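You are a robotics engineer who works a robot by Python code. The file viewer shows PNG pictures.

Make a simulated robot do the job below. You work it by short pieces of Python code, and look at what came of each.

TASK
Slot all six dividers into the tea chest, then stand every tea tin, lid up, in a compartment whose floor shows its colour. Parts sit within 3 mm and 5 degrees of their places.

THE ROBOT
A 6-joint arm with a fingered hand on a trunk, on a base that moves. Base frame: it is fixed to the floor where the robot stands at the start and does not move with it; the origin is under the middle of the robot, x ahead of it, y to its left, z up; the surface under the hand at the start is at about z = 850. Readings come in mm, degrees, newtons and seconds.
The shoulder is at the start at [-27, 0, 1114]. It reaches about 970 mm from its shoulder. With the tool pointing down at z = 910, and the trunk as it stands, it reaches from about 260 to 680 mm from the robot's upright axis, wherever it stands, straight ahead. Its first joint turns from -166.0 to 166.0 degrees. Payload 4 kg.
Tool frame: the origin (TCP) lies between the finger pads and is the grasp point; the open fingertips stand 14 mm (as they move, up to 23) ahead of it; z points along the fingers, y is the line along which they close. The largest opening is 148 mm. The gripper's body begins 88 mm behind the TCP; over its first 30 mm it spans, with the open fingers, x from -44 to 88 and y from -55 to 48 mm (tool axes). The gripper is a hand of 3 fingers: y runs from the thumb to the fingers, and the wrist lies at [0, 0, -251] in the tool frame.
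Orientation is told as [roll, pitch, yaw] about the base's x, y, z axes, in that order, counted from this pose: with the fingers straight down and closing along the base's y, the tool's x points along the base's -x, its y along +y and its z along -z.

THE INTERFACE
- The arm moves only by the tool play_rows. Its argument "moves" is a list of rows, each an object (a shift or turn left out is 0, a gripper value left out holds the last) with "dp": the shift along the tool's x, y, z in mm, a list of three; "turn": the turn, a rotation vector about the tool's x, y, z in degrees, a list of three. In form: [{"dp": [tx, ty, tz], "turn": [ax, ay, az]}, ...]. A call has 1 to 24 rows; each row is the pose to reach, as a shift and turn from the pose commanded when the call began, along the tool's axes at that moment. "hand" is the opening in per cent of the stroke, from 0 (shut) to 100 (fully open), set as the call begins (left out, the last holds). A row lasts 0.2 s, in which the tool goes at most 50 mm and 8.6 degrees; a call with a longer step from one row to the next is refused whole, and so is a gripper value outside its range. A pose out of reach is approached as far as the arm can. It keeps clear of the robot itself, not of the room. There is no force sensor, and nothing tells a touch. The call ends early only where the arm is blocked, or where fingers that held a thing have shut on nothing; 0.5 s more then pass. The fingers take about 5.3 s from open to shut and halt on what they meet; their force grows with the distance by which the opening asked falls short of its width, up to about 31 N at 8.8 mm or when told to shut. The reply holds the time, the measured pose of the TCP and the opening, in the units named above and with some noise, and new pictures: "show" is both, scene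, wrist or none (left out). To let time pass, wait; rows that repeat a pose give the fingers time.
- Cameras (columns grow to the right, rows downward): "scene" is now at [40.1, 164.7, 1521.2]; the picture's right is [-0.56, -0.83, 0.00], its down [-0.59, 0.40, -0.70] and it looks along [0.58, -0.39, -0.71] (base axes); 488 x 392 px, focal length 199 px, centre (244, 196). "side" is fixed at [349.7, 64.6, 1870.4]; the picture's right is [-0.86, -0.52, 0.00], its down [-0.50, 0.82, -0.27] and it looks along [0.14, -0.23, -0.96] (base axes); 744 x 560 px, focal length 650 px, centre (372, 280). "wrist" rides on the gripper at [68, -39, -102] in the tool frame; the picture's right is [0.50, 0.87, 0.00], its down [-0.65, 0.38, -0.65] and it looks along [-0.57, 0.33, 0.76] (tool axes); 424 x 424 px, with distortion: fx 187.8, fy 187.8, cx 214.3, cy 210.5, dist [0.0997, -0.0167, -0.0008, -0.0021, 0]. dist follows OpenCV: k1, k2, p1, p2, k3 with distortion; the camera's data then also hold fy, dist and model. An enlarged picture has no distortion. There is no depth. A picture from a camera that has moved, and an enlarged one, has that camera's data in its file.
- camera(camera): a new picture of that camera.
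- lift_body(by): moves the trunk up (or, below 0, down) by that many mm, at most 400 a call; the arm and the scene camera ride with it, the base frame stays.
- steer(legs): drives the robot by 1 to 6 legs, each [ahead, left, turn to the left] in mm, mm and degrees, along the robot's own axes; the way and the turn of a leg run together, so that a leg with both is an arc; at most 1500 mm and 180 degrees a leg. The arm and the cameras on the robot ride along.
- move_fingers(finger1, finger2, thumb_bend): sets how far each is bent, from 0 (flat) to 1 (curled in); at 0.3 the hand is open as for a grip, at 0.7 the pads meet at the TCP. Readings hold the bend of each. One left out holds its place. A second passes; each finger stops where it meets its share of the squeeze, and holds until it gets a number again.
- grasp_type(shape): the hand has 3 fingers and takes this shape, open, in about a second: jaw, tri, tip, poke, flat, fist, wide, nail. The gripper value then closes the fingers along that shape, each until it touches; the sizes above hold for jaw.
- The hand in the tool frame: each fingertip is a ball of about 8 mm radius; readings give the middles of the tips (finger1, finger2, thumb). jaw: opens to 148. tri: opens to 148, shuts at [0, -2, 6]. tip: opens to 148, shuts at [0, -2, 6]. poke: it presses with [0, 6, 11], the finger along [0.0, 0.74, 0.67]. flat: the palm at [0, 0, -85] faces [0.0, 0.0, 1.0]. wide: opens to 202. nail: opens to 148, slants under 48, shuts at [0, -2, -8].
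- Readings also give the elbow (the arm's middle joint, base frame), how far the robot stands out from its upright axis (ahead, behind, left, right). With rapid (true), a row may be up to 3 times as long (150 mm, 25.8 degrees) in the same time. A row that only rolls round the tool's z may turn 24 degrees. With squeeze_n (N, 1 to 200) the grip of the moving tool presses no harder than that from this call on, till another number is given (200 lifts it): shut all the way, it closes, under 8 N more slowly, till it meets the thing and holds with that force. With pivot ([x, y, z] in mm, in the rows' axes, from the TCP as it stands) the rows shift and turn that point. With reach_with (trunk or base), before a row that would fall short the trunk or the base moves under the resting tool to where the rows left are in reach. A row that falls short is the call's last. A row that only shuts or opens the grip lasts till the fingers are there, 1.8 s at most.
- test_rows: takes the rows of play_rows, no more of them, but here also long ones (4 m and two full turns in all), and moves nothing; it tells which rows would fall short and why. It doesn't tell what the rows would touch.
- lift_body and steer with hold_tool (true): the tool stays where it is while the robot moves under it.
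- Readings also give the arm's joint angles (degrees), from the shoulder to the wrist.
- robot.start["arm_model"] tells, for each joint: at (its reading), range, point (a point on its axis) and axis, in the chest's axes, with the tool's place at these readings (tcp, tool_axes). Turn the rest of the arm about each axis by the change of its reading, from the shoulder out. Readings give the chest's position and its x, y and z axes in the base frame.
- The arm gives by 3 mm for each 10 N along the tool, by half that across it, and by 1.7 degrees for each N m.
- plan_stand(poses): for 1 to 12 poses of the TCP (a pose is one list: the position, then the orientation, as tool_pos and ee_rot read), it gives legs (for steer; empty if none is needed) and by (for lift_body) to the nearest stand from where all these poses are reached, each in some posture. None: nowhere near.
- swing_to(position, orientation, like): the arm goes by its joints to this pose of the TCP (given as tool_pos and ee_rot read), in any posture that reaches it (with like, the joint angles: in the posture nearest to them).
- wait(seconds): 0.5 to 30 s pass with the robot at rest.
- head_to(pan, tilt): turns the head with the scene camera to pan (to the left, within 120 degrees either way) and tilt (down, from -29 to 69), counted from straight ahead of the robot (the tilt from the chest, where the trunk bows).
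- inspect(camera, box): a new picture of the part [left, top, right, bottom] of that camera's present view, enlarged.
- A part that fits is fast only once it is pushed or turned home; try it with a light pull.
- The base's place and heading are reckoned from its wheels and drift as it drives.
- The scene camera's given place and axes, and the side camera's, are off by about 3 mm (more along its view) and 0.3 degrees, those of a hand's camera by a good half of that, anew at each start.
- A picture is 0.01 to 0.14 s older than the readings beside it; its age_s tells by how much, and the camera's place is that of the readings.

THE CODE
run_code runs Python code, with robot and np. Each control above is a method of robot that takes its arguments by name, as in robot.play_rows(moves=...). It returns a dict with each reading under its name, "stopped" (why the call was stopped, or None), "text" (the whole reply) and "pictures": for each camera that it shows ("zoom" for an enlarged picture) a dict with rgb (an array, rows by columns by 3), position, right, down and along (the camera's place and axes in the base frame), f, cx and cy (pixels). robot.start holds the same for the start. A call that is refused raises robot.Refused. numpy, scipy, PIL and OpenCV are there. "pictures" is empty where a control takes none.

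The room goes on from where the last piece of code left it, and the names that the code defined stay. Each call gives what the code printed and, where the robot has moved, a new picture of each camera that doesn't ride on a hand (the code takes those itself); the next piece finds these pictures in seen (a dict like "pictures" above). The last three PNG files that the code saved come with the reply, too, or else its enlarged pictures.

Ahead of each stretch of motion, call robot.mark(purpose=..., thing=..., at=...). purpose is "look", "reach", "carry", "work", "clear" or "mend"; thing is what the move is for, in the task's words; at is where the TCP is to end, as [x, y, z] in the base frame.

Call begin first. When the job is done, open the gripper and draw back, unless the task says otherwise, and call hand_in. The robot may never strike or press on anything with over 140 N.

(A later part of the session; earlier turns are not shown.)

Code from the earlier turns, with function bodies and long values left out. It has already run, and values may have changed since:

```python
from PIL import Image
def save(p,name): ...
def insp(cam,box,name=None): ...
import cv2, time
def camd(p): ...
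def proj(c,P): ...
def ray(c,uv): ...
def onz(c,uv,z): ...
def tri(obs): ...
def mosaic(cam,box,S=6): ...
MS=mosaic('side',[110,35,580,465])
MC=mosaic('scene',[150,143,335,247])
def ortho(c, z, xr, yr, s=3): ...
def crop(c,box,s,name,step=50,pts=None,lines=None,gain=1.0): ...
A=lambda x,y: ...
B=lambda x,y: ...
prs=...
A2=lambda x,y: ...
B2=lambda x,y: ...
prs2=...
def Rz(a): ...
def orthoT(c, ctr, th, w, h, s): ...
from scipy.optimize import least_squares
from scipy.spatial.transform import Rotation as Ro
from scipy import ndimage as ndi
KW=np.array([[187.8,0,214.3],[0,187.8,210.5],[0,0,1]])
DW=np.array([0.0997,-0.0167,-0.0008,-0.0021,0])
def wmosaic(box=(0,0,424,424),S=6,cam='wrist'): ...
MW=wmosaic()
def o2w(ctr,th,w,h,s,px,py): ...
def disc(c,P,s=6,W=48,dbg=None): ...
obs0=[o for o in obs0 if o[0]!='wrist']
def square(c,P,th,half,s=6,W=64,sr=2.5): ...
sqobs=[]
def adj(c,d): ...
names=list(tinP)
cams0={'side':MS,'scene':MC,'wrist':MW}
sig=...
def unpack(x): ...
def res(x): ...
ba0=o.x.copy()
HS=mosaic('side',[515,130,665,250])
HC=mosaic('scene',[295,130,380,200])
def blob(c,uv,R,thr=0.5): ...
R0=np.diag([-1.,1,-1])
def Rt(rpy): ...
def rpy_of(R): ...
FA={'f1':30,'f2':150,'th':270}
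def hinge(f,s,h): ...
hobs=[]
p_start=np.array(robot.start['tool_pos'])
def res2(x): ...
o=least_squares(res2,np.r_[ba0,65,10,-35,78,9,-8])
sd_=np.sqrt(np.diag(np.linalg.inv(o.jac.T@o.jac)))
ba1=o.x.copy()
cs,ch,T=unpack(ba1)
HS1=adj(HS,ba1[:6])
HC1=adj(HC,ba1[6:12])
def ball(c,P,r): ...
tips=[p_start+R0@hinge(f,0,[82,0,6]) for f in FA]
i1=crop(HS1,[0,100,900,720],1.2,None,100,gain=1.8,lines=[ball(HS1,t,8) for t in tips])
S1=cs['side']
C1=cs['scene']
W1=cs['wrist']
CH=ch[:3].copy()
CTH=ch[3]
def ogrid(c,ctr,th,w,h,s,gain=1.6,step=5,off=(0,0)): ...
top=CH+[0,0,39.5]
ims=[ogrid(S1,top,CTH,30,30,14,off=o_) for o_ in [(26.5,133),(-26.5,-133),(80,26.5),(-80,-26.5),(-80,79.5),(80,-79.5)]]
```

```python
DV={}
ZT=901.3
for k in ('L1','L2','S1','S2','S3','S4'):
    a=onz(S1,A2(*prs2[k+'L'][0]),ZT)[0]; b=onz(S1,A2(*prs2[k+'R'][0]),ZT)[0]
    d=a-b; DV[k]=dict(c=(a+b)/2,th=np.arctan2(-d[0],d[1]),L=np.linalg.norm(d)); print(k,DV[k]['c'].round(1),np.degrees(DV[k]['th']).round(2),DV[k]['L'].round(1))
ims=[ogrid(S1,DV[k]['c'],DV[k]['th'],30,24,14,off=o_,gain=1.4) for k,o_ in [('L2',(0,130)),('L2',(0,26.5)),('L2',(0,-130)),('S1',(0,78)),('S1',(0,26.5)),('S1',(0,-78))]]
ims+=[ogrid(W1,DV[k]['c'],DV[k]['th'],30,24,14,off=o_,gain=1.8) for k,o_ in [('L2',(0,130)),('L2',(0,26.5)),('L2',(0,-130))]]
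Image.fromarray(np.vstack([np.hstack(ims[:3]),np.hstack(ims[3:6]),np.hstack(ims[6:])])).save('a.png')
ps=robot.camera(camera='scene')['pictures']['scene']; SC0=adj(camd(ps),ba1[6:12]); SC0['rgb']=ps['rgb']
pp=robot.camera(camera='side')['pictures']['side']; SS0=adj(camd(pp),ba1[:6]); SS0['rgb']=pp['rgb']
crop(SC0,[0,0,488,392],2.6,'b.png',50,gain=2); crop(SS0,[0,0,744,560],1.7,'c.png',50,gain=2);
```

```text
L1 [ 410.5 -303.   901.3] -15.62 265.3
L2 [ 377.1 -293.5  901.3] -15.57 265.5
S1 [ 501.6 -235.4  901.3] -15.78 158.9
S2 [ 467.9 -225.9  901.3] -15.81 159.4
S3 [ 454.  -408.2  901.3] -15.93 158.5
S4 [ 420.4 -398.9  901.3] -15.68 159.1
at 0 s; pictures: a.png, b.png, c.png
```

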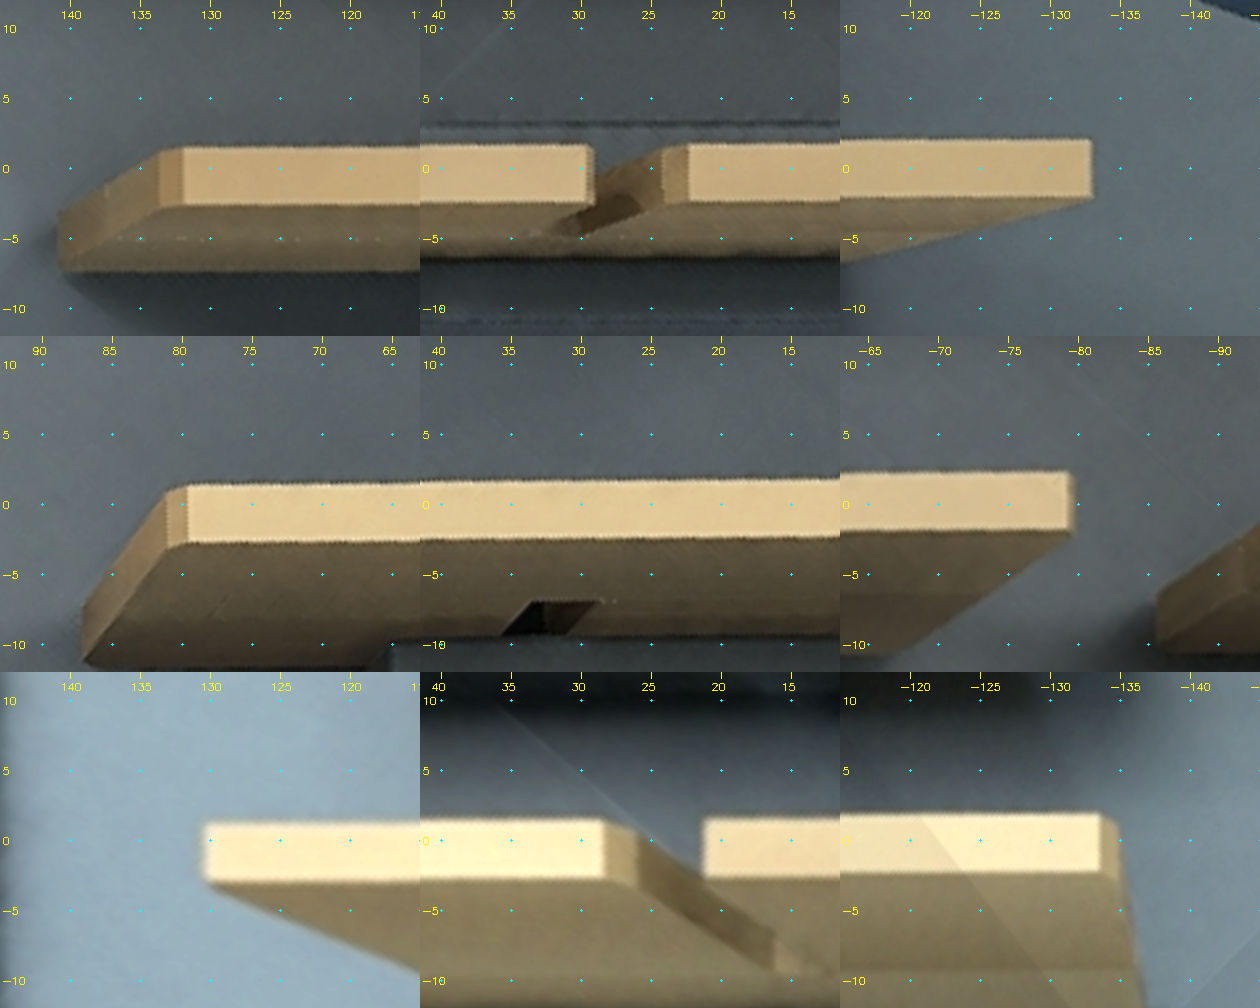

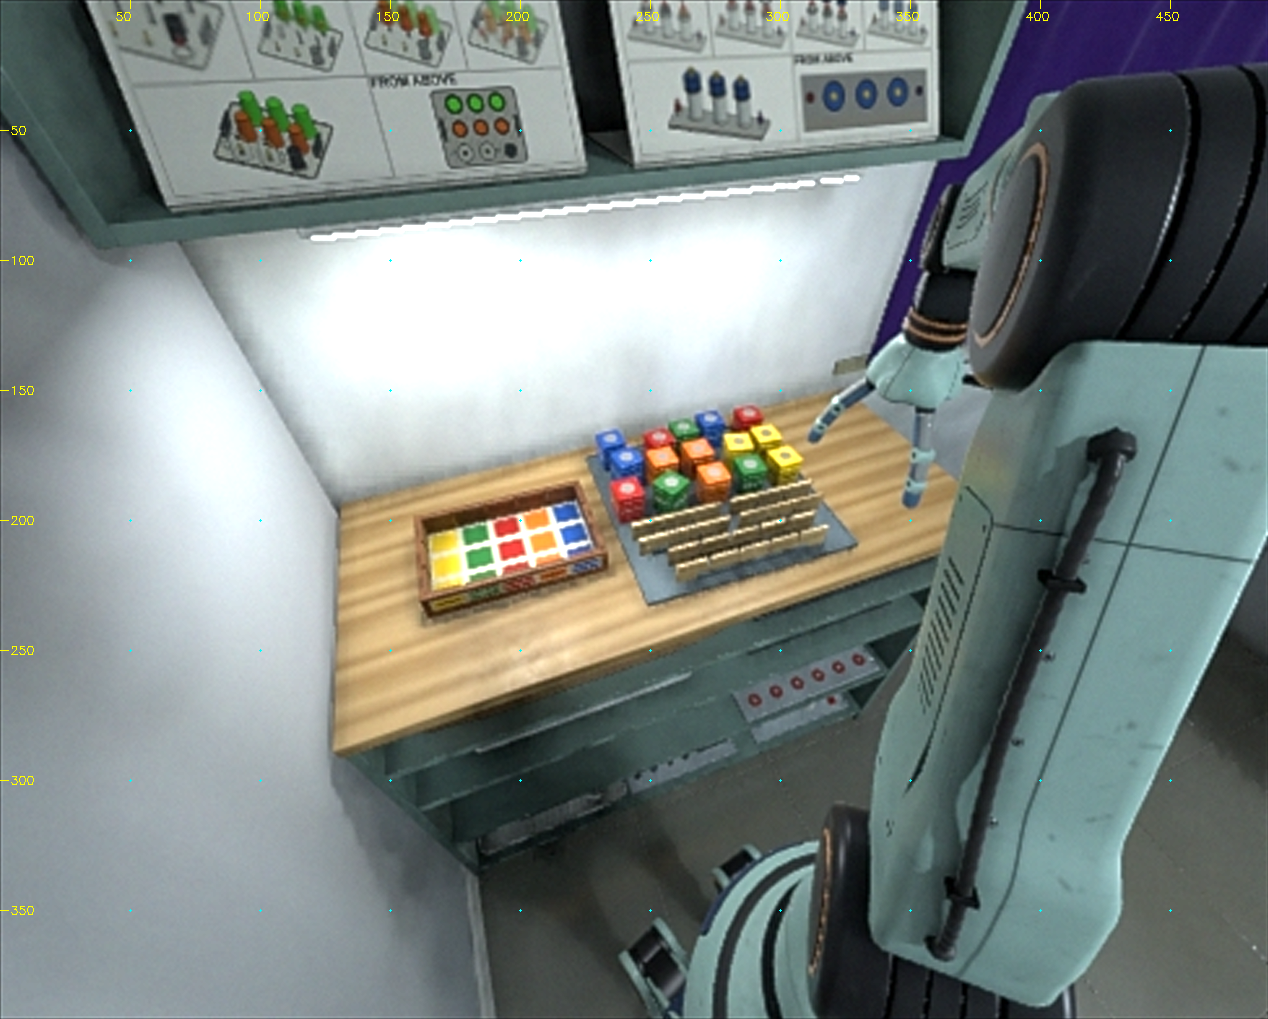

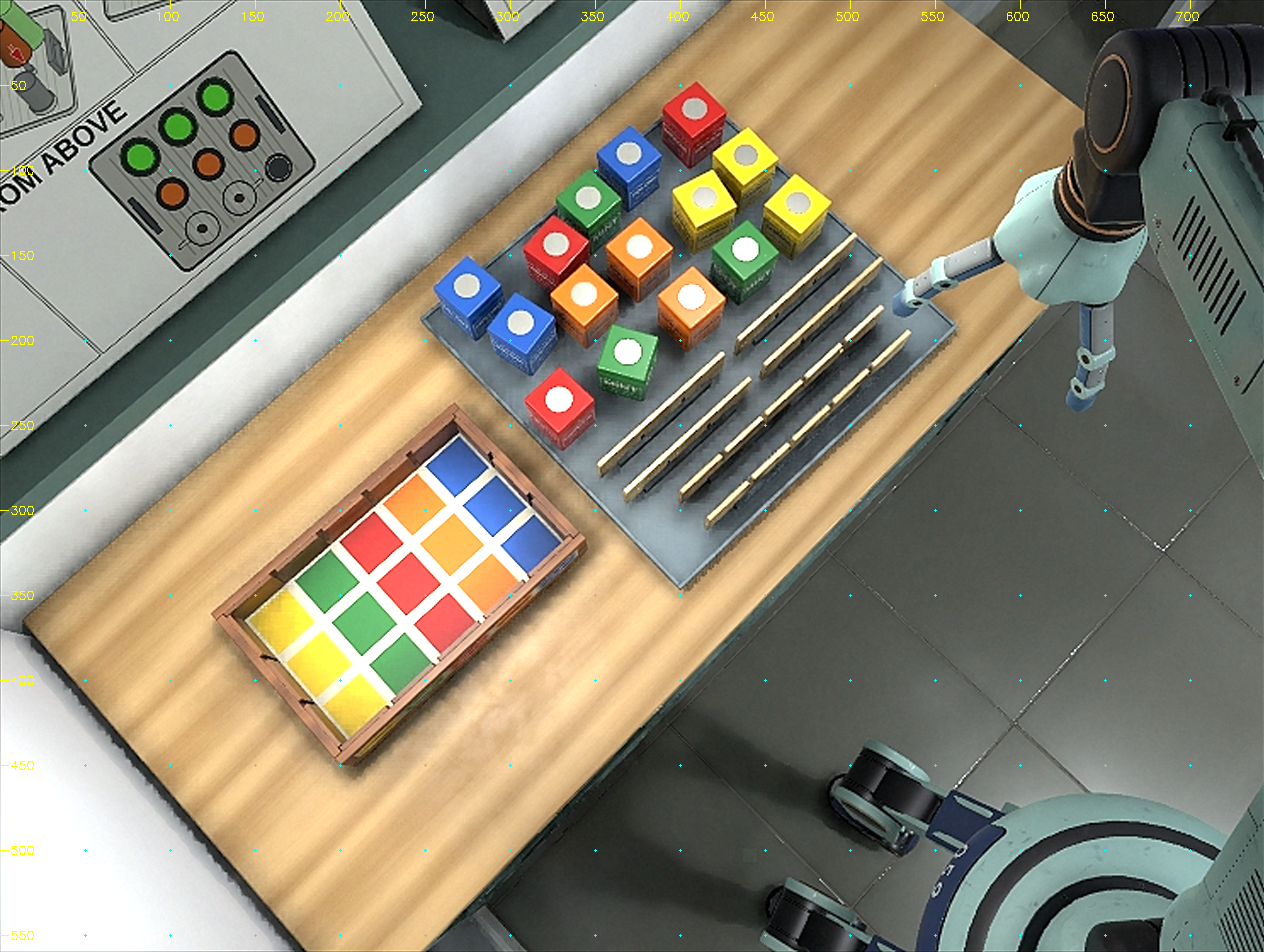

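```python
P,rs=tri([(SS0,(421/1.7,104/1.7)),(SC0,(586/2.6,173/2.6))]); print('card',P.round(0),rs)
P2,rs=tri([(SS0,(505/1.7,42/1.7)),(SC0,(636/2.6,168/2.6))]); print('card2',P2.round(0),rs)
print('shelf edge',onz(SS0,[(0,541/1.7),(625/1.7,0)],P[2]).round(0))
print('wall',onz(SS0,[(28/1.7,622/1.7),(730/1.7,0)],854).round(0))
print('front',onz(SS0,[(425/1.7,950/1.7),(1045/1.7,305/1.7)],854).round(0))
print('knee',tri([(SS0,(850/1.7,775/1.7)),(SC0,(735/2.6,862/2.6))]))
for k in names: print(k,T[k].round(1))
poses=[[*T['R2'][:2],925,0,0,0],[*T['R2'][:2],1010,0,0,0],[*T['B1'][:2],925,0,0,0],[*T['B2'][:2],1010,0,0,0],[700,110,925,0,0,0],[700,110,1010,0,0,0],[377,-293,900,0,0,0]]
poses=[[float(v) for v in p] for p in poses]
print(robot.plan_stand(poses=poses)['text'])
print(robot.plan_stand(poses=[[377,-293,900,0,0,75],[648,97,900,0,0,-15],[648,97,970,0,0,-15],[454,-408,900,0,0,75]])['text'])
```

```text
card [ 615. -161. 1380.] [np.float64(0.8088025883130203), np.float64(0.8088025883129716)]
card2 [ 597. -214. 1381.] [np.float64(0.20196334628465532), np.float64(0.2019633462846784)]
shelf edge [[ 650.  123. 1380.]
 [ 558. -268. 1380.]]
wall [[ 901.  230.  854.]
 [ 685. -689.  854.]]
front [[ 432.  273.  854.]
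 [ 238. -540.  854.]]
knee (array([113.45066542, -97.07137816, 392.57646232]), [np.float64(8.182399768380929), np.float64(8.182399768381002)])
B1 [ 715.7 -237.7  922.1]
R1 [ 667.6 -317.1  922.1]
G1 [ 667.4 -374.5  922.1]
B2 [ 659.  -435.8  922.1]
R2 [ 629.6 -511.2  922.1]
B3 [ 652.9 -232.5  922.1]
O1 [ 617.9 -287.4  922.1]
O2 [ 599.1 -355.7  922.1]
Y1 [ 572.3 -432.3  922.1]
Y2 [ 561.3 -492.4  922.1]
R3 [ 582.4 -187.3  922.1]
G2 [ 553.1 -259.   922.1]
O3 [ 530.8 -336.9  922.1]
G3 [ 511.9 -405.2  922.1]
Y3 [ 493.  -473.6  922.1]
legs: None
by: None
legs: [[75.0, 0.0, 0.0]]
by: 0.0
at 0 s; pictures: scene, side
```

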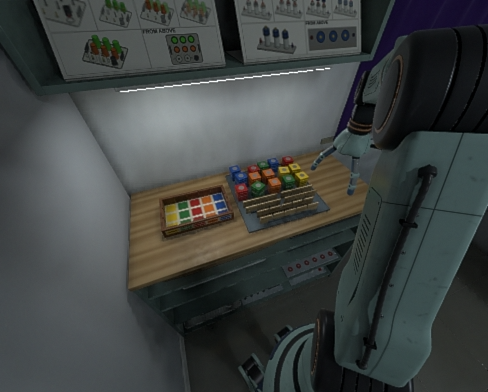

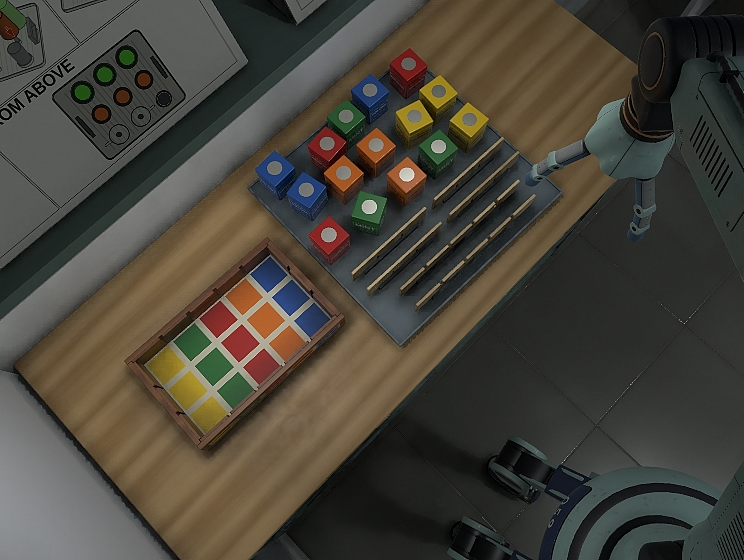

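```python
def ps_(poses):
    r=robot.plan_stand(poses=[[float(v) for v in p] for p in poses]); return r['legs'],r['by']
print('R2',ps_([[630,-511,925,0,0,0]]))
print('B1',ps_([[716,-238,925,0,0,0]]))
print('B1 hi',ps_([[716,-238,990,0,0,0]]))
print('B1,R2',ps_([[716,-238,925,0,0,0],[630,-511,925,0,0,0]]))
print('B1,chest',ps_([[716,-238,925,0,0,0],[698,109,925,0,0,0]]))
print('R2,chest',ps_([[630,-511,925,0,0,0],[698,109,925,0,0,0]]))
print('R2,chest red',ps_([[630,-511,925,0,0,0],[620,20,925,0,0,0]]))
print('Y2,chest',ps_([[561,-492,925,0,0,0],[698,109,925,0,0,0],[698,109,970,0,0,0]]))
print('far',ps_([[790,0,925,0,0,0]]))
AM=robot.start['arm_model']
def fk(q,chest_p,chest_R):
    Rm=np.eye(3);t=np.zeros(3);pts=[]
    for i in range(7):
        p=np.array(AM['point'][i]);a=np.array(AM['axis'][i])
        pts.append(Rm@p+t)
        if np.linalg.norm(a)>0:
            Ri=Ro.from_rotvec(a/np.linalg.norm(a)*np.radians(q[i]-AM['at'][i])).as_matrix()
            t=t+Rm@(p-Ri@p);Rm=Rm@Ri
    tcp=Rm@np.array(AM['tcp'])+t; Rtool=Rm@np.array(AM['tool_axes']).T
    return chest_R@tcp+chest_p,chest_R@Rtool,np.array(pts)@chest_R.T+chest_p
def chest_of(r): return np.array(r['chest position']),np.array(r['chest axes']).T
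def ik(p,R,q0,cp,cR):
    def f(x):
        q=np.r_[x[:2],0,x[2:]]; a,b,_=fk(q,cp,cR); return np.r_[a-p,200*Ro.from_matrix(b@R.T).as_rotvec()]
    o=least_squares(f,np.r_[q0[:2],q0[3:]]); return np.r_[o.x[:2],0,o.x[2:]],np.linalg.norm(o.fun)
cp0,cR0=chest_of(robot.start); print(fk(robot.start['joint angles'],cp0,cR0))
for stand in [(100,-150,-13)]:
    cp=Rz(np.radians(stand[2]))@cp0+[stand[0],stand[1],0]; cR=Rz(np.radians(stand[2]))@cR0
    for p in [(377,-293,900),(454,-408,900),(630,-511,925),(716,-238,925),(716,-238,990),(698,109,925),(698,109,995),(620,20,905)]:
        q,e=ik(np.array(p,float),Rt([0,0,-15]),np.array(robot.start['joint angles']),cp,cR); print(p,q.round(0),round(e,1),fk(q,cp,cR)[2][3].round(0))
```

```text
R2 ([[0.0, -300.0, 0.0], [0.0, 0.0, 30.0]], 0.0)
B1 ([[75.0, 0.0, 0.0], [0.0, 0.0, 90.0]], 0.0)
B1 hi ([[75.0, 0.0, 0.0], [0.0, 0.0, 90.0]], 0.0)
B1,R2 (None, None)
B1,chest ([[75.0, 0.0, 0.0], [0.0, 0.0, 90.0]], 0.0)
R2,chest (None, None)
R2,chest red ([[0.0, -225.0, 0.0], [0.0, 0.0, 90.0]], 0.0)
Y2,chest ([[75.0, 0.0, 0.0], [0.0, 0.0, 60.0]], 0.0)
far (None, None)
(array([ 284.47617336, -373.61173019, 1116.21483355]), array([[-0.99999646,  0.00041789,  0.00105963],
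       [ 0.00042742,  0.99999867, -0.00165522],
       [-0.00106037, -0.00161077, -0.99999514]]), array([[ -51.258     ,    0.6       ,  949.3365    ],
       [ -27.406     ,    0.6       , 1115.128     ],
       [   2.82882535,  -19.70516494, 1221.40458918],
       [  93.70072349,  -96.82481265, 1457.87190208],
       [ 162.52766342, -191.24689851, 1452.67908657],
       [ 284.2082226 , -373.12184258, 1366.89585494],
       [ 284.25565262, -373.33073437, 1296.87896491]]))
(377, -293, 900) [  14.   12.    0.  136.    5.   23. -106.] 0.0 [ 227. -207. 1453.]
(454, -408, 900) [  22.   25.    0.  112.    5.   35. -114.] 0.0 [ 273. -264. 1410.]
(630, -511, 925) [  21.   50.    0.   57.    3.   66. -110.] 0.0 [ 358. -323. 1284.]
(716, -238, 925) [ -5.  46.   0.  64.  -1.  62. -83.] 0.0 [ 396. -193. 1303.]
(716, -238, 990) [ -5.  42.   0.  60.  -1.  70. -83.] 0.0 [ 382. -191. 1325.]
(698, 109, 925) [-36.  52.   0.  54.  -5.  67. -51.] 0.0 [ 393.  -26. 1275.]
(698, 109, 995) [-36.  49.   0.  49.  -5.  75. -51.] 0.0 [ 383.  -29. 1296.]
(620, 20, 905) [-30.  37.   0.  88.  -5.  48. -54.] 0.0 [ 353.  -76. 1357.]
at 0 s; pictures: scene, side
```

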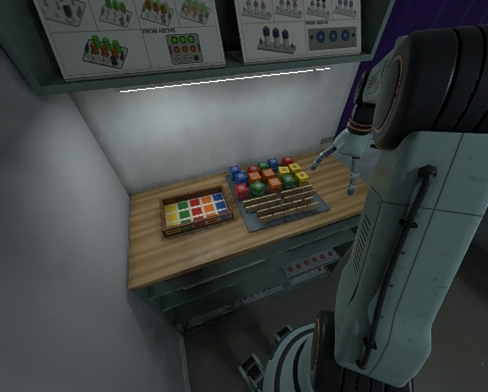

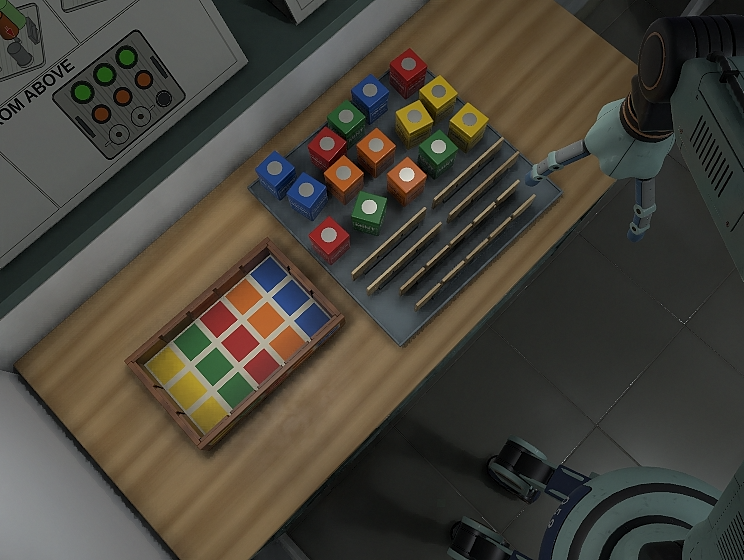

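```python
nT=np.array([np.cos(np.radians(13.4)),-np.sin(np.radians(13.4)),0])
print('foot',onz(W1,[(1700,330),(1690,290),(1740,335)],20).round(0))
print('knee',tri([(SS0,(866/1.7,818/1.7)),(W1,(1840,290))]),tri([(SS0,(890/1.7,765/1.7)),(W1,(1840,290))]))
for z in (700,800,900): print('waist',z,onz(SS0,[(922/1.7,930/1.7),(960/1.7,850/1.7),(1080/1.7,795/1.7)],z).round(0).tolist())
p=insp('side',[420,380,660,560]); save(dict(rgb=np.clip(p['rgb']*2.0,0,255)),'a.png')
p=insp('scene',[110,200,350,392]); Image.fromarray(np.clip(p['rgb']*2.0,0,255).astype(np.uint8)).resize((976,784),Image.BICUBIC).save('b.png')
crop(W1,[900,80,2440,1400],0.8,'c.png',200,gain=2.2);
```

```text
foot [[  77. -105.   20.]
 [  63. -130.   20.]
 [  63.  -75.   20.]]
knee (array([ 30.84450354, -72.49242377, 164.47575936]), [np.float64(1.798924928158772), np.float64(1.798924928158806)]) (array([  67.69542661, -133.21613499,  352.14041118]), [np.float64(4.3199528999115575), np.float64(4.319952899911576)])
waist 700 [[36.0, 36.0, 700.0], [38.0, -50.0, 700.0], [-42.0, -161.0, 700.0]]
waist 800 [[63.0, 39.0, 800.0], [65.0, -40.0, 800.0], [-9.0, -142.0, 800.0]]
waist 900 [[90.0, 41.0, 900.0], [92.0, -30.0, 900.0], [25.0, -122.0, 900.0]]
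at 0 s; pictures: a.png, b.png, c.png
```

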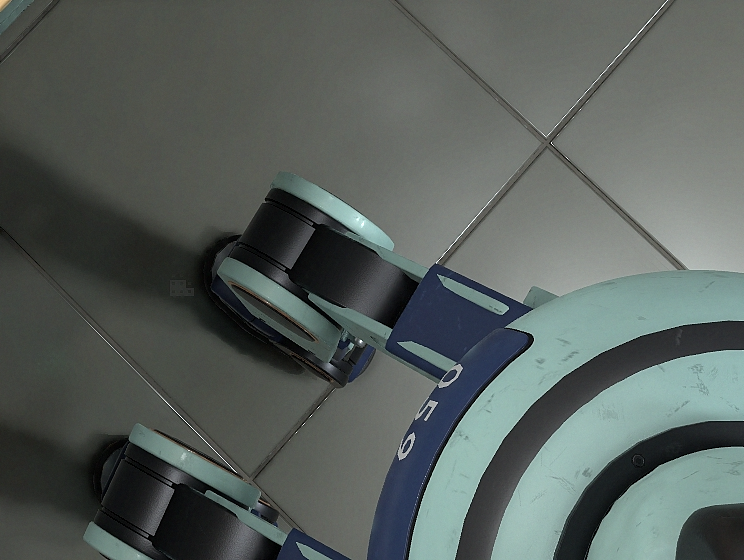

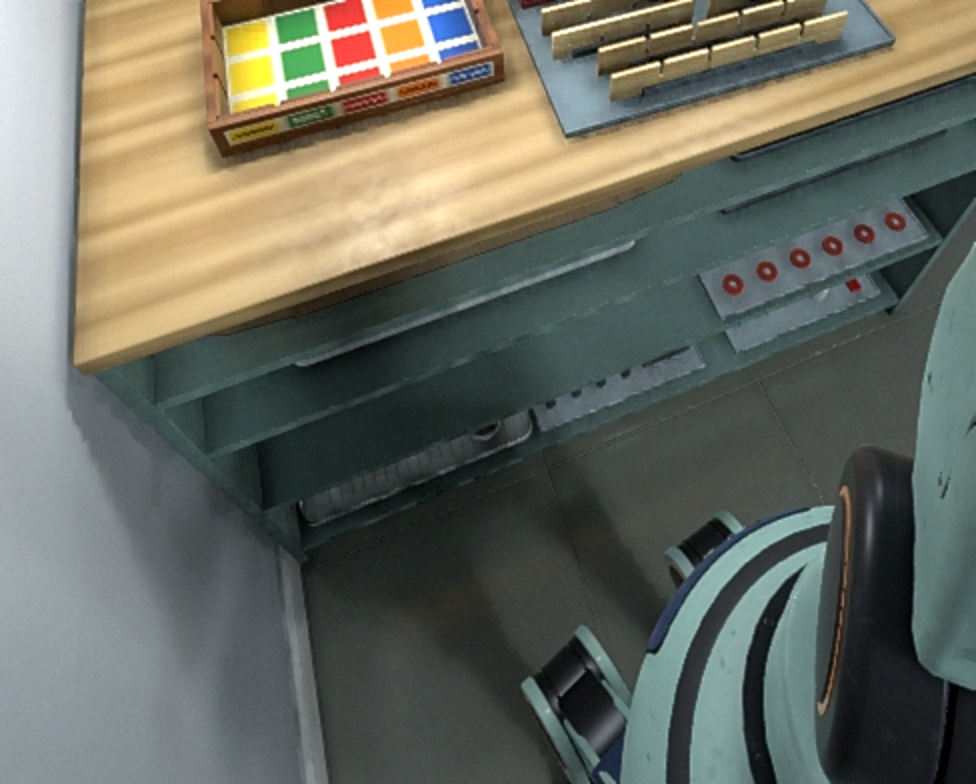

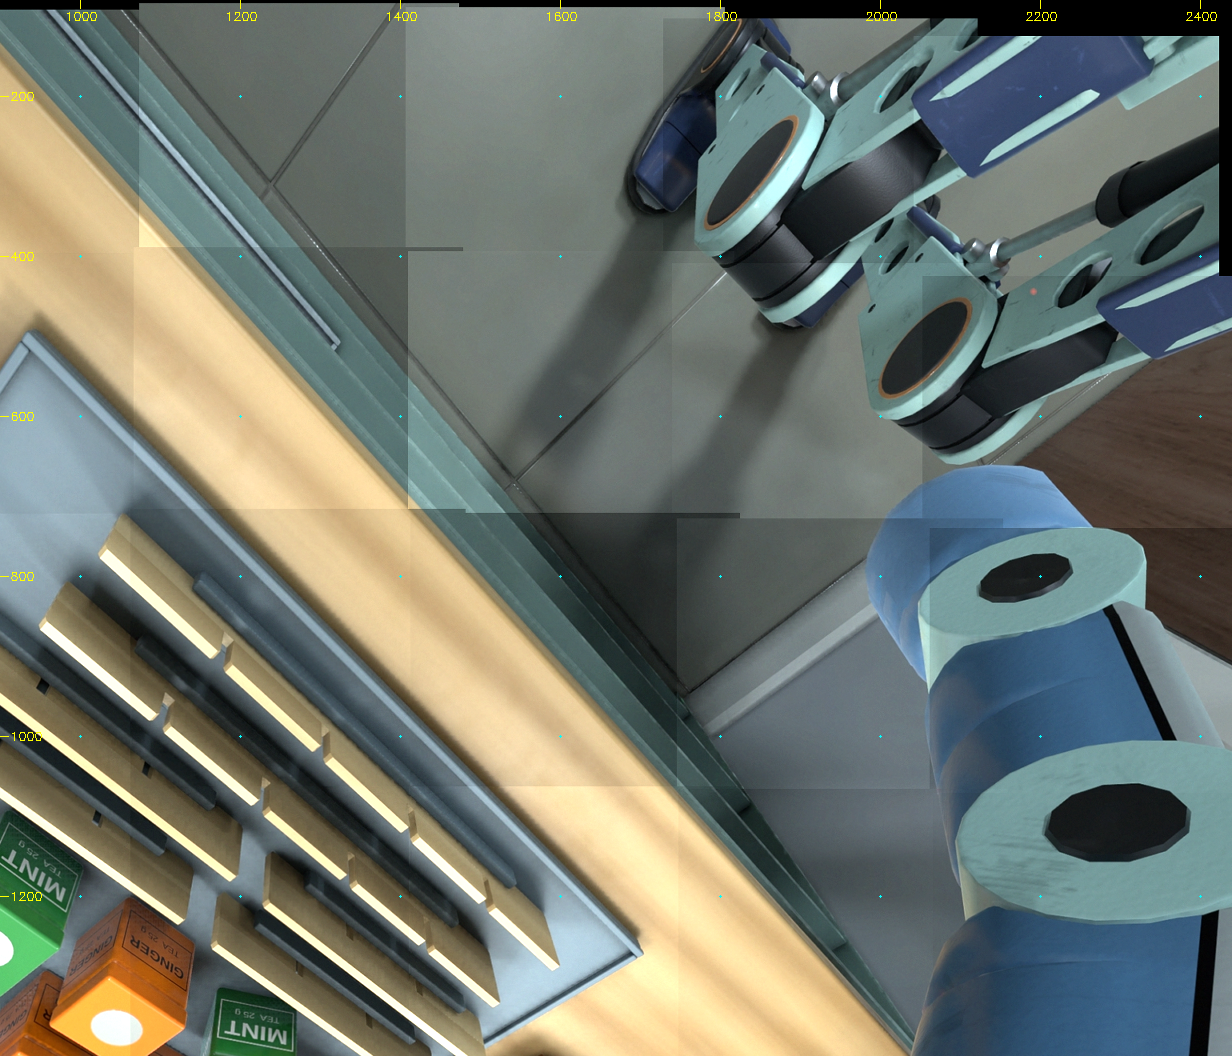

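```python
robot.mark(purpose='reach',thing='long divider',at=[377.0,-293.0,900.0])
r=robot.steer(legs=[[113,-140,-8]]); print(r['text']); last=r
```

```text
t: 5.8
tool_pos: [321.9, -511.6, 1115.6]
ee_rot: [0.0, 0.0, -5.8]
opening: 148.0
shape: jaw
bend: [0.3, 0.3, 0.3]
fingertips: [[70.6, 41.0, 6.7], [-71.1, 41.5, 5.5], [0.2, -82.0, 6.2]]
joint angles: [53.9, 12.9, 0.0, 93.8, 7.1, 68.6, -146.2]
elbow: [161.9, -219.6, 1454.3]
trunk travel left (down, up): [-265.0, 52.0]
robot x, y, heading: [79.6, -108.5, -5.7]
stands out: [367.0, 285.0, 361.0, 465.0]
chest position: [20.8, -105.4, 1119.5]
chest axes: [[0.9847, -0.1004, -0.1424], [0.1014, 0.9948, 0.0], [0.1417, -0.0144, 0.9898]]
head pan, tilt: [-34.0, 45.3]
stopped in leg 1: the robot was blocked (the scanner: something stands in the base's way); the commanded pose is now the measured one
at 6 s; pictures: scene, side
```

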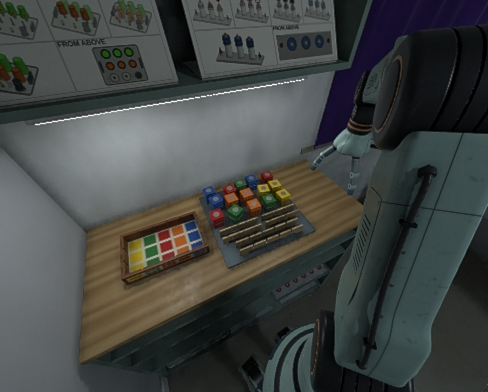

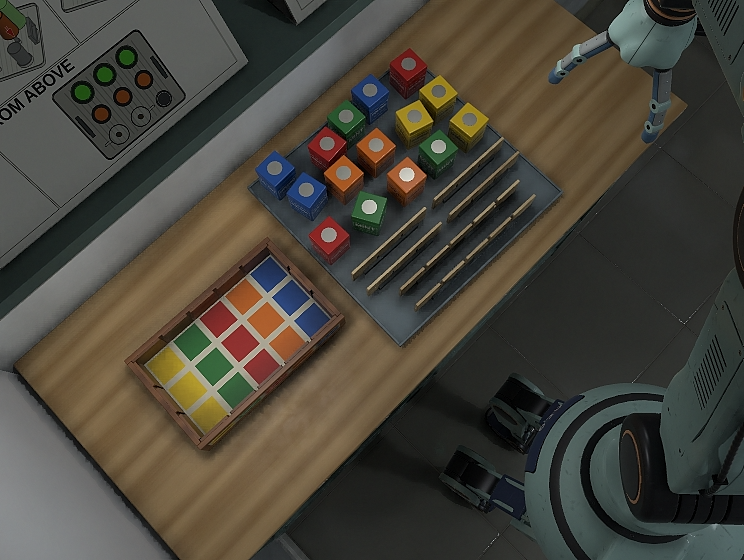

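```python
def mos(cam,box=None,S=6):
    p0=robot.camera(camera=cam)['pictures'][cam]; H,W=p0['rgb'].shape[:2]
    f0=p0['f'];cx0=p0['cx'];cy0=p0['cy']; w=W/S;h=H/S
    l,t,r,b=box if box is not None else (0,0,W,H)
    l=int(max(0,min(l,W-w)));t=int(max(0,min(t,H-h)));r=int(min(W,max(r,l+w+1)));b=int(min(H,max(b,t+h+1)))
    sz=(int((r-l)*S),int((b-t)*S))
    c=camd(p0); c['f']=f0*S; c['cx']=(cx0-l)*S; c['cy']=(cy0-t)*S; c['name']=cam
    raw=p0['rgb'] if cam!='wrist' else cv2.undistort(p0['rgb'],KW,DW)
    base=cv2.resize(raw[t:b,l:r],sz,interpolation=cv2.INTER_LINEAR).astype(np.float32)
    acc=np.zeros((sz[1],sz[0],3),np.float32); wt=np.zeros((sz[1],sz[0]),np.float32)
    ov=8
    nx=int(np.ceil((r-l-w-1)/(w-ov)))+1; ny=int(np.ceil((b-t-h-1)/(h-ov)))+1
    wx=np.clip((np.minimum(np.arange(W),np.arange(W)[::-1])-1)/40,0,1); wy=np.clip((np.minimum(np.arange(H),np.arange(H)[::-1])-1)/40,0,1)
    wm=np.outer(wy,wx).astype(np.float32)
    for y in np.linspace(t,max(t,b-h),max(ny,1)):
        for x in np.linspace(l,max(l,r-w),max(nx,1)):
            p=insp(cam,[float(x),float(y),float(min(W,x+w)),float(min(H,y+h))])
            s=c['f']/p['f']; ox=c['cx']-s*p['cx']; oy=c['cy']-s*p['cy']
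            x0=max(0,int(ox)-1);y0=max(0,int(oy)-1);x1=min(sz[0],int(ox+s*W)+2);y1=min(sz[1],int(oy+s*H)+2)
            if x1<=x0 or y1<=y0: continue
            M=np.array([[s,0,ox+0.5*s-0.5-x0],[0,s,oy+0.5*s-0.5-y0]])
            im=cv2.warpAffine(p['rgb'].astype(np.float32),M,(x1-x0,y1-y0),flags=cv2.INTER_LINEAR)
            m=cv2.warpAffine(wm,M,(x1-x0,y1-y0)); mm=m>0
            if mm.sum()<10: continue
            g=base[y0:y1,x0:x1][mm].mean(0)/(im[mm].mean(0)+1e-3)
            acc[y0:y1,x0:x1]+=im*g*m[:,:,None]; wt[y0:y1,x0:x1]+=m
    c['rgb']=np.clip(acc/np.maximum(wt,1e-6)[:,:,None],0,255).astype(np.uint8); c['ok']=wt>0
    return c
def boxof(cam,pts,pad=8):
    p0=robot.camera(camera=cam)['pictures'][cam]; c=camd(p0); pts=np.array(pts,float)
    q=(pts-c['pos'])@c['R'].T; pts=pts[q[:,2]>5]
    uv=proj(c,pts); return [uv[:,0].min()-pad,uv[:,1].min()-pad,uv[:,0].max()+pad,uv[:,1].max()+pad]
CMD={'p':np.array(last['tool_pos']),'R':Rt(last['ee_rot'])}
def rows_of(poses):
    return [{'dp':[float(v) for v in CMD['R'].T@(np.array(p)-CMD['p'])],'turn':[float(v) for v in Ro.from_matrix(CMD['R'].T@R).as_rotvec(degrees=True)]} for p,R in poses]
for p in [(630,-511,925),(630,-511,995),(622,-508,925),(622,-508,995),(659,-436,995),(716,-238,995),(698,109,925),(698,109,1000),(377,-293,895)]:
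    print(p,robot.test_rows(moves=rows_of([(p,Rt([0,0,-105]))]))['text'])
allp=[T[k] for k in names]+[CH+Rz(CTH)@np.array([a*90,b*143,z]) for a in(-1,1) for b in(-1,1) for z in (0,40)]+[DV['L2']['c']+[a*40,a*140,-40] for a in (-1,1)]
MW2=mos('wrist'); MC2=mos('scene',boxof('scene',allp)); HC2=mos('scene',[295,130,380,200]); HS2=mos('side',[540,20,675,150])
crop(MW2,[0,0,2544,2544],0.4,'a.png',200,gain=1.3); crop(MC2,[0,0,*MC2['rgb'].shape[1::-1]],1,'b.png',100,gain=1.3); crop(HS2,[0,0,*HS2['rgb'].shape[1::-1]],1,'c.png',100,gain=1.5);
```

```text
(630, -511, 925) every row is in reach
fingertips at the last pose, as now bent (base frame): [[689.0, -453.0, 919.0], [652.0, -591.0, 919.0], [551.0, -490.0, 919.0]]
(630, -511, 995) every row is in reach
fingertips at the last pose, as now bent (base frame): [[688.0, -453.0, 989.0], [652.0, -591.0, 989.0], [551.0, -490.0, 989.0]]
(622, -508, 925) every row is in reach
fingertips at the last pose, as now bent (base frame): [[681.0, -450.0, 919.0], [644.0, -588.0, 919.0], [543.0, -487.0, 919.0]]
(622, -508, 995) every row is in reach
fingertips at the last pose, as now bent (base frame): [[680.0, -450.0, 989.0], [644.0, -588.0, 989.0], [543.0, -487.0, 989.0]]
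(659, -436, 995) every row is in reach
fingertips at the last pose, as now bent (base frame): [[717.0, -378.0, 989.0], [681.0, -515.0, 989.0], [580.0, -415.0, 989.0]]
(716, -238, 995) every row is in reach
fingertips at the last pose, as now bent (base frame): [[774.0, -180.0, 989.0], [738.0, -318.0, 989.0], [637.0, -217.0, 989.0]]
(698, 109, 925) every row is in reach
fingertips at the last pose, as now bent (base frame): [[757.0, 167.0, 919.0], [720.0, 29.0, 919.0], [619.0, 130.0, 918.0]]
(698, 109, 1000) every row is in reach
fingertips at the last pose, as now bent (base frame): [[757.0, 167.0, 994.0], [720.0, 29.0, 994.0], [619.0, 130.0, 993.0]]
(377, -293, 895) every row is in reach
fingertips at the last pose, as now bent (base frame): [[436.0, -235.0, 888.0], [399.0, -373.0, 888.0], [298.0, -272.0, 888.0]]
at 6 s; pictures: scene, side, a.png, b.png, c.png
```

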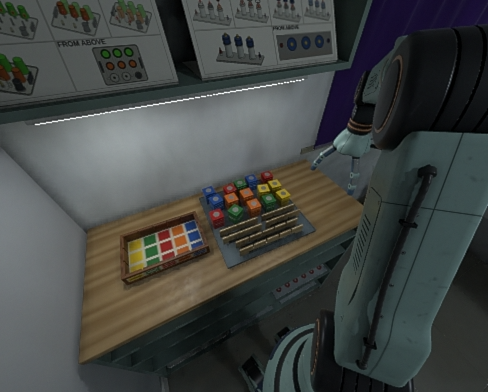

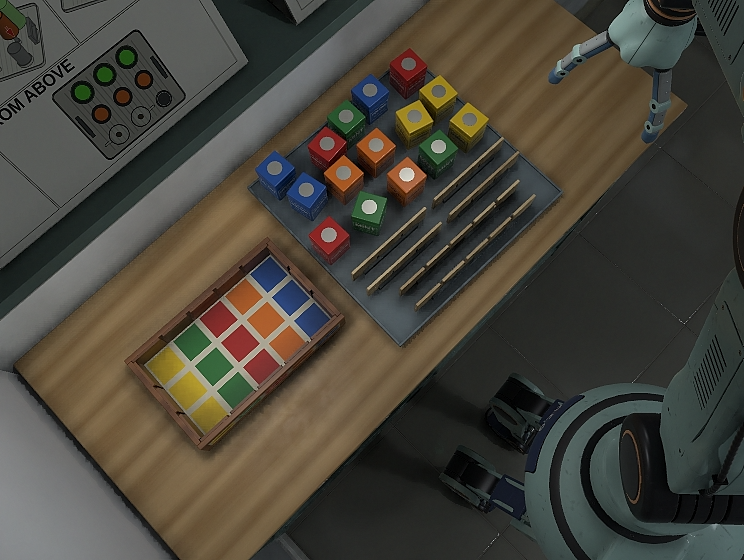

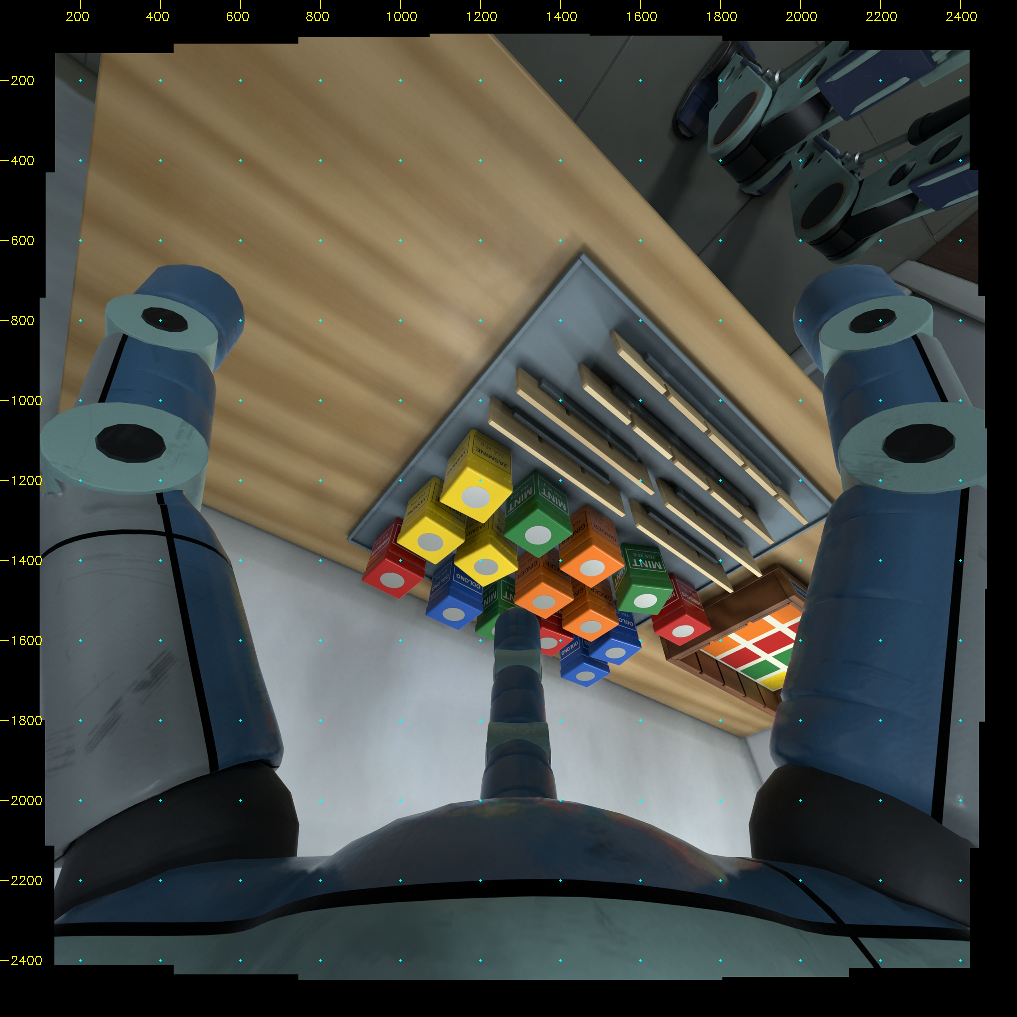

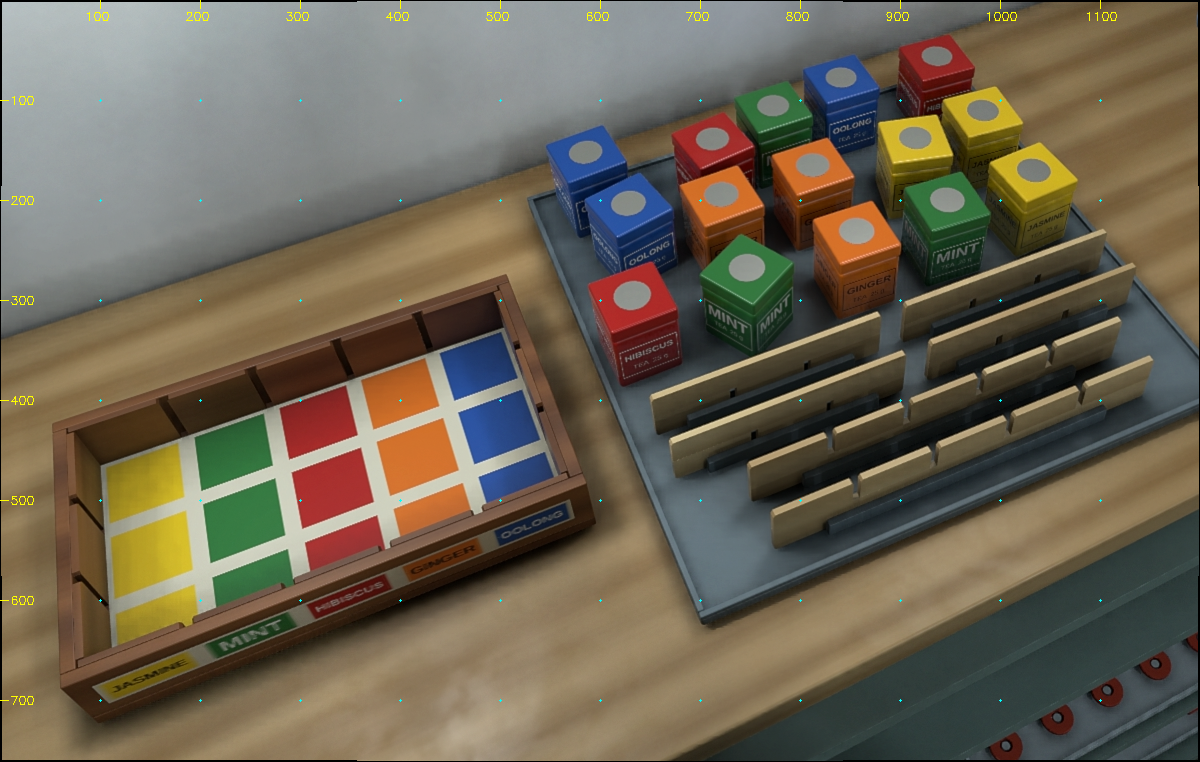

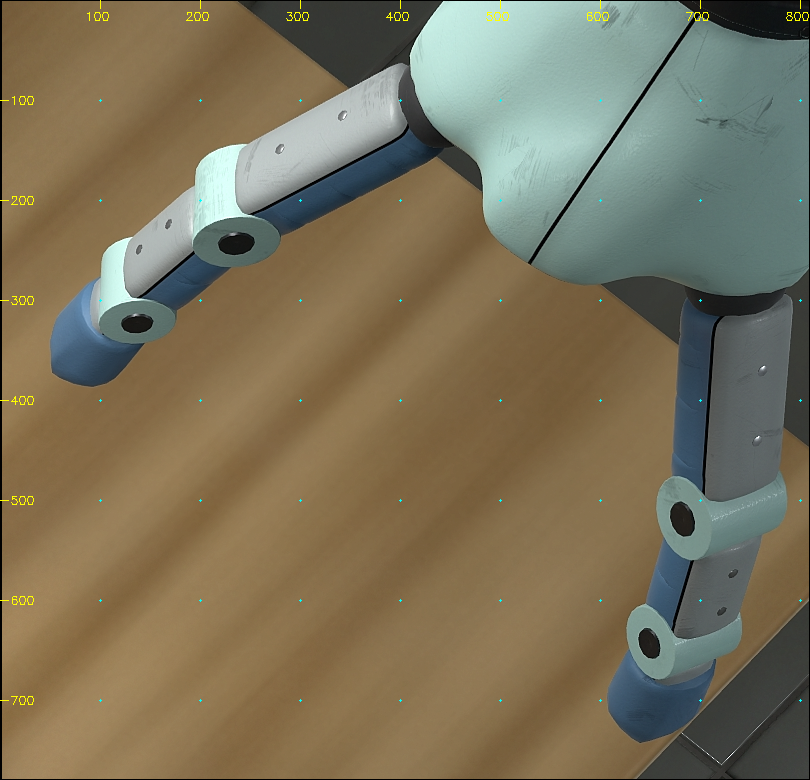

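```python
def bare(c): return {k:c[k] for k in ('pos','R','f','cx','cy')}
VIEWS={'side':dict(c=bare(MS),n='side',old=True),'scene':dict(c=bare(MC),n='scene',old=True),'wrist':dict(c=bare(MW),n='wrist',old=True)}
OBS=[(nm,'tin',k,uv) for nm,k,uv in obs0]+[(nm,'sq',k,uv) for nm,k,uv in sqobs]+[(nm,'h',(f,s,k,0),uv) for nm,f,s,k,uv in hobs]
HP={0:(p_start,R0,True),1:(np.array(last['tool_pos']),Rt(last['ee_rot']),False)}
DEL={'side':ba1[:6],'scene':ba1[6:12],'wrist':ba1[12:18]}; G=np.zeros(3)
def oldT(c,G):
    c=dict(c); Rg=Rz(np.radians(G[2])); c['pos']=Rg@c['pos']+[G[0],G[1],0]; c['R']=c['R']@Rg.T; return c
def cal(c):
    c2=adj(c,DEL[c['name']]); return oldT(c2,G) if c['name']=='side' else c2
def addview(vid,c,tins=None,cells=None,verbose=True):
    VIEWS[vid]=dict(c=bare(c),n=c['name'],old=c['name']=='side'); cc=cal(c)
    OBS[:]=[o for o in OBS if o[0]!=vid]; out=[]
    for k in (names if tins is None else tins):
        d=disc(cc,T[k])
        if d is not None: OBS.append((vid,'tin',k,proj(cc,d[0])[0])); out.append((k,(d[0]-T[k])[:2].round(1).tolist()))
    for i,j in ([(i,j) for i in(-1,0,1) for j in range(-2,3)] if cells is None else cells):
        P=CH+Rz(CTH)@np.array([i*53.,j*53.,0])
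        Q,a,h,e=square(cc,P,CTH,21.5); Q,a,h,e=square(cc,Q,CTH,21.5,sr=1.5)
        if e<0.15 and abs(h-21.5)<0.4: OBS.append((vid,'sq',(i,j),proj(cc,Q)[0])); out.append(((i,j),(Q-P)[:2].round(1).tolist()))
    if verbose: print(vid,out)
addview('w2',MW2); addview('c2',MC2)
VIEWS['hs2']=dict(c=bare(HS2),n='side',old=True)
for f,s,k,uv,R in [('f2',-1,0,(236,243),24),('f2',-1,1,(137,323),21),('f1',1,0,(682,519),24),('f1',1,1,(649,643),21)]:
    b,n=blob(HS2,uv,R); OBS.append(('hs2','h',(f,s,k,1),b))
FOFF={'f1':-0.35,'f2':0.35,'th':0}
def runBA():
    global DEL,G,CH,CTH,T,PITCH,HNG
    wv=[v for v in VIEWS if VIEWS[v]['n']!='side']
    def un(x):
        D={n:x[6*i:6*i+6] for i,n in enumerate(('side','scene','wrist'))}; g=x[60:63]; cs={}
        for v,V in VIEWS.items():
            c=adj(V['c'],D[V['n']])
            if v in wv: i=wv.index(v); c=adj(c,x[63+6*i:69+6*i])
            cs[v]=oldT(c,g) if V['old'] else c
        return D,g,cs,x[18:23],{k:np.array([x[24+2*i],x[25+2*i],x[23]]) for i,k in enumerate(names)},x[54:60].reshape(2,3)
    def f(x):
        D,g,cs,ch,TT,H=un(x); r=[]; Rc=Rz(ch[3])
        for v,kind,k,uv in OBS:
            sg=0.3
            if kind=='tin': P=TT[k]
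            elif kind=='sq': P=ch[:3]+Rc@np.array([k[0]*ch[4],k[1]*ch[4],0])
            else:
                p,R,old=HP[k[3]]; P=p+R@hinge(k[0],k[1],H[k[2]])
                if old: P=Rz(np.radians(g[2]))@P+[g[0],g[1],0]
                sg=4 if VIEWS[v]['n']=='wrist' else 1.0
            r+=list((proj(cs[v],P)[0]-uv)/sg)
        for n in D: r+=list(D[n]/sig[n])
        r+=list((x[63:].reshape(-1,6)/[.2,.2,.2,.04,.04,.04]).ravel())
        r.append((ch[4]-53)/0.1)
        return np.array(r)
    x0=np.r_[DEL['side'],DEL['scene'],DEL['wrist'],CH,CTH,53,T['B1'][2],np.array([T[k][:2] for k in names]).ravel(),ba1[54:60],G,np.zeros(6*len(wv))]
    o=least_squares(f,x0,loss='soft_l1',f_scale=2); sd=np.sqrt(np.diag(np.linalg.inv(o.jac.T@o.jac)))
    DEL,G,cs,ch,T,HNG=un(o.x); CH=ch[:3].copy();CTH=ch[3];PITCH=ch[4]
    print('rms',np.std(o.fun).round(2),'G',G.round(2)); print(o.x[:18].reshape(3,6).round(2)); print('chest',CH.round(2),np.degrees(CTH).round(3),PITCH.round(2),'tin z',o.x[23].round(2),'sd',sd[18:24].round(2),HNG.round(1).tolist()); print(dict(zip(wv,o.x[63:].reshape(-1,6).round(2).tolist())))
    return cs
cs=runBA()
Image.new('RGB',(8,8)).save('a.png')
```

```text
w2 [('B1', [-0.1, 2.5]), ('B2', [0.1, 1.9]), ('R2', [0.2, 1.7]), ('B3', [-0.4, 2.3]), ('O1', [-0.4, 2.1]), ('O2', [-0.4, 1.9]), ('Y1', [-0.3, 1.7]), ('Y2', [-0.1, 1.5]), ('R3', [-0.8, 2.1]), ('G2', [-0.7, 2.0]), ('O3', [-0.6, 1.8]), ('G3', [-0.4, 1.6]), ('Y3', [-0.3, 1.5]), ((0, 0), [-1.3, 2.1]), ((1, 0), [-1.0, 2.3]), ((1, 1), [-1.1, 2.3])]
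c2 [('B1', [0.2, 1.2]), ('R1', [0.3, 1.2]), ('G1', [0.4, 1.2]), ('B2', [0.5, 1.2]), ('R2', [0.6, 1.1]), ('B3', [0.3, 1.2]), ('O1', [0.4, 1.2]), ('O2', [0.4, 1.2]), ('Y1', [0.5, 1.2]), ('Y2', [0.6, 1.1]), ('R3', [0.3, 1.1]), ('G2', [0.4, 1.1]), ('O3', [0.5, 1.1]), ('G3', [0.6, 1.1]), ('Y3', [0.6, 1.1]), ((0, -2), [0.2, 1.1]), ((0, -1), [0.1, 1.0]), ((0, 0), [0.0, 0.9]), ((0, 1), [-0.1, 0.8]), ((0, 2), [-0.2, 0.6]), ((1, -2), [0.2, 1.1]), ((1, -1), [0.1, 1.0]), ((1, 0), [0.0, 0.9]), ((1, 1), [-0.1, 0.8])]
rms 0.68 G [-0.76  0.66  0.02]
[[-2.02  1.57  3.28 -0.28 -0.    0.02]
 [ 0.14 -1.73 -2.56 -0.03  0.02  0.09]
 [-0.92  1.52  4.58 -0.16 -0.04 -0.04]]
chest [619.06  21.04 861.65] -15.057 53.01 tin z 921.69 sd [0.74 0.99 1.9  0.   0.09 1.86] [[66.4, 8.9, -48.2], [78.1, 8.5, -16.7]]
{'scene': [-0.09, -0.01, 0.18, 0.01, -0.02, -0.01], 'wrist': [0.12, 0.05, -0.09, -0.03, 0.02, -0.05], 'w2': [-0.14, -0.03, 0.12, 0.01, -0.02, 0.04], 'c2': [0.09, 0.0, -0.19, -0.02, 0.02, 0.01]}
at 6 s; pictures: a.png
```

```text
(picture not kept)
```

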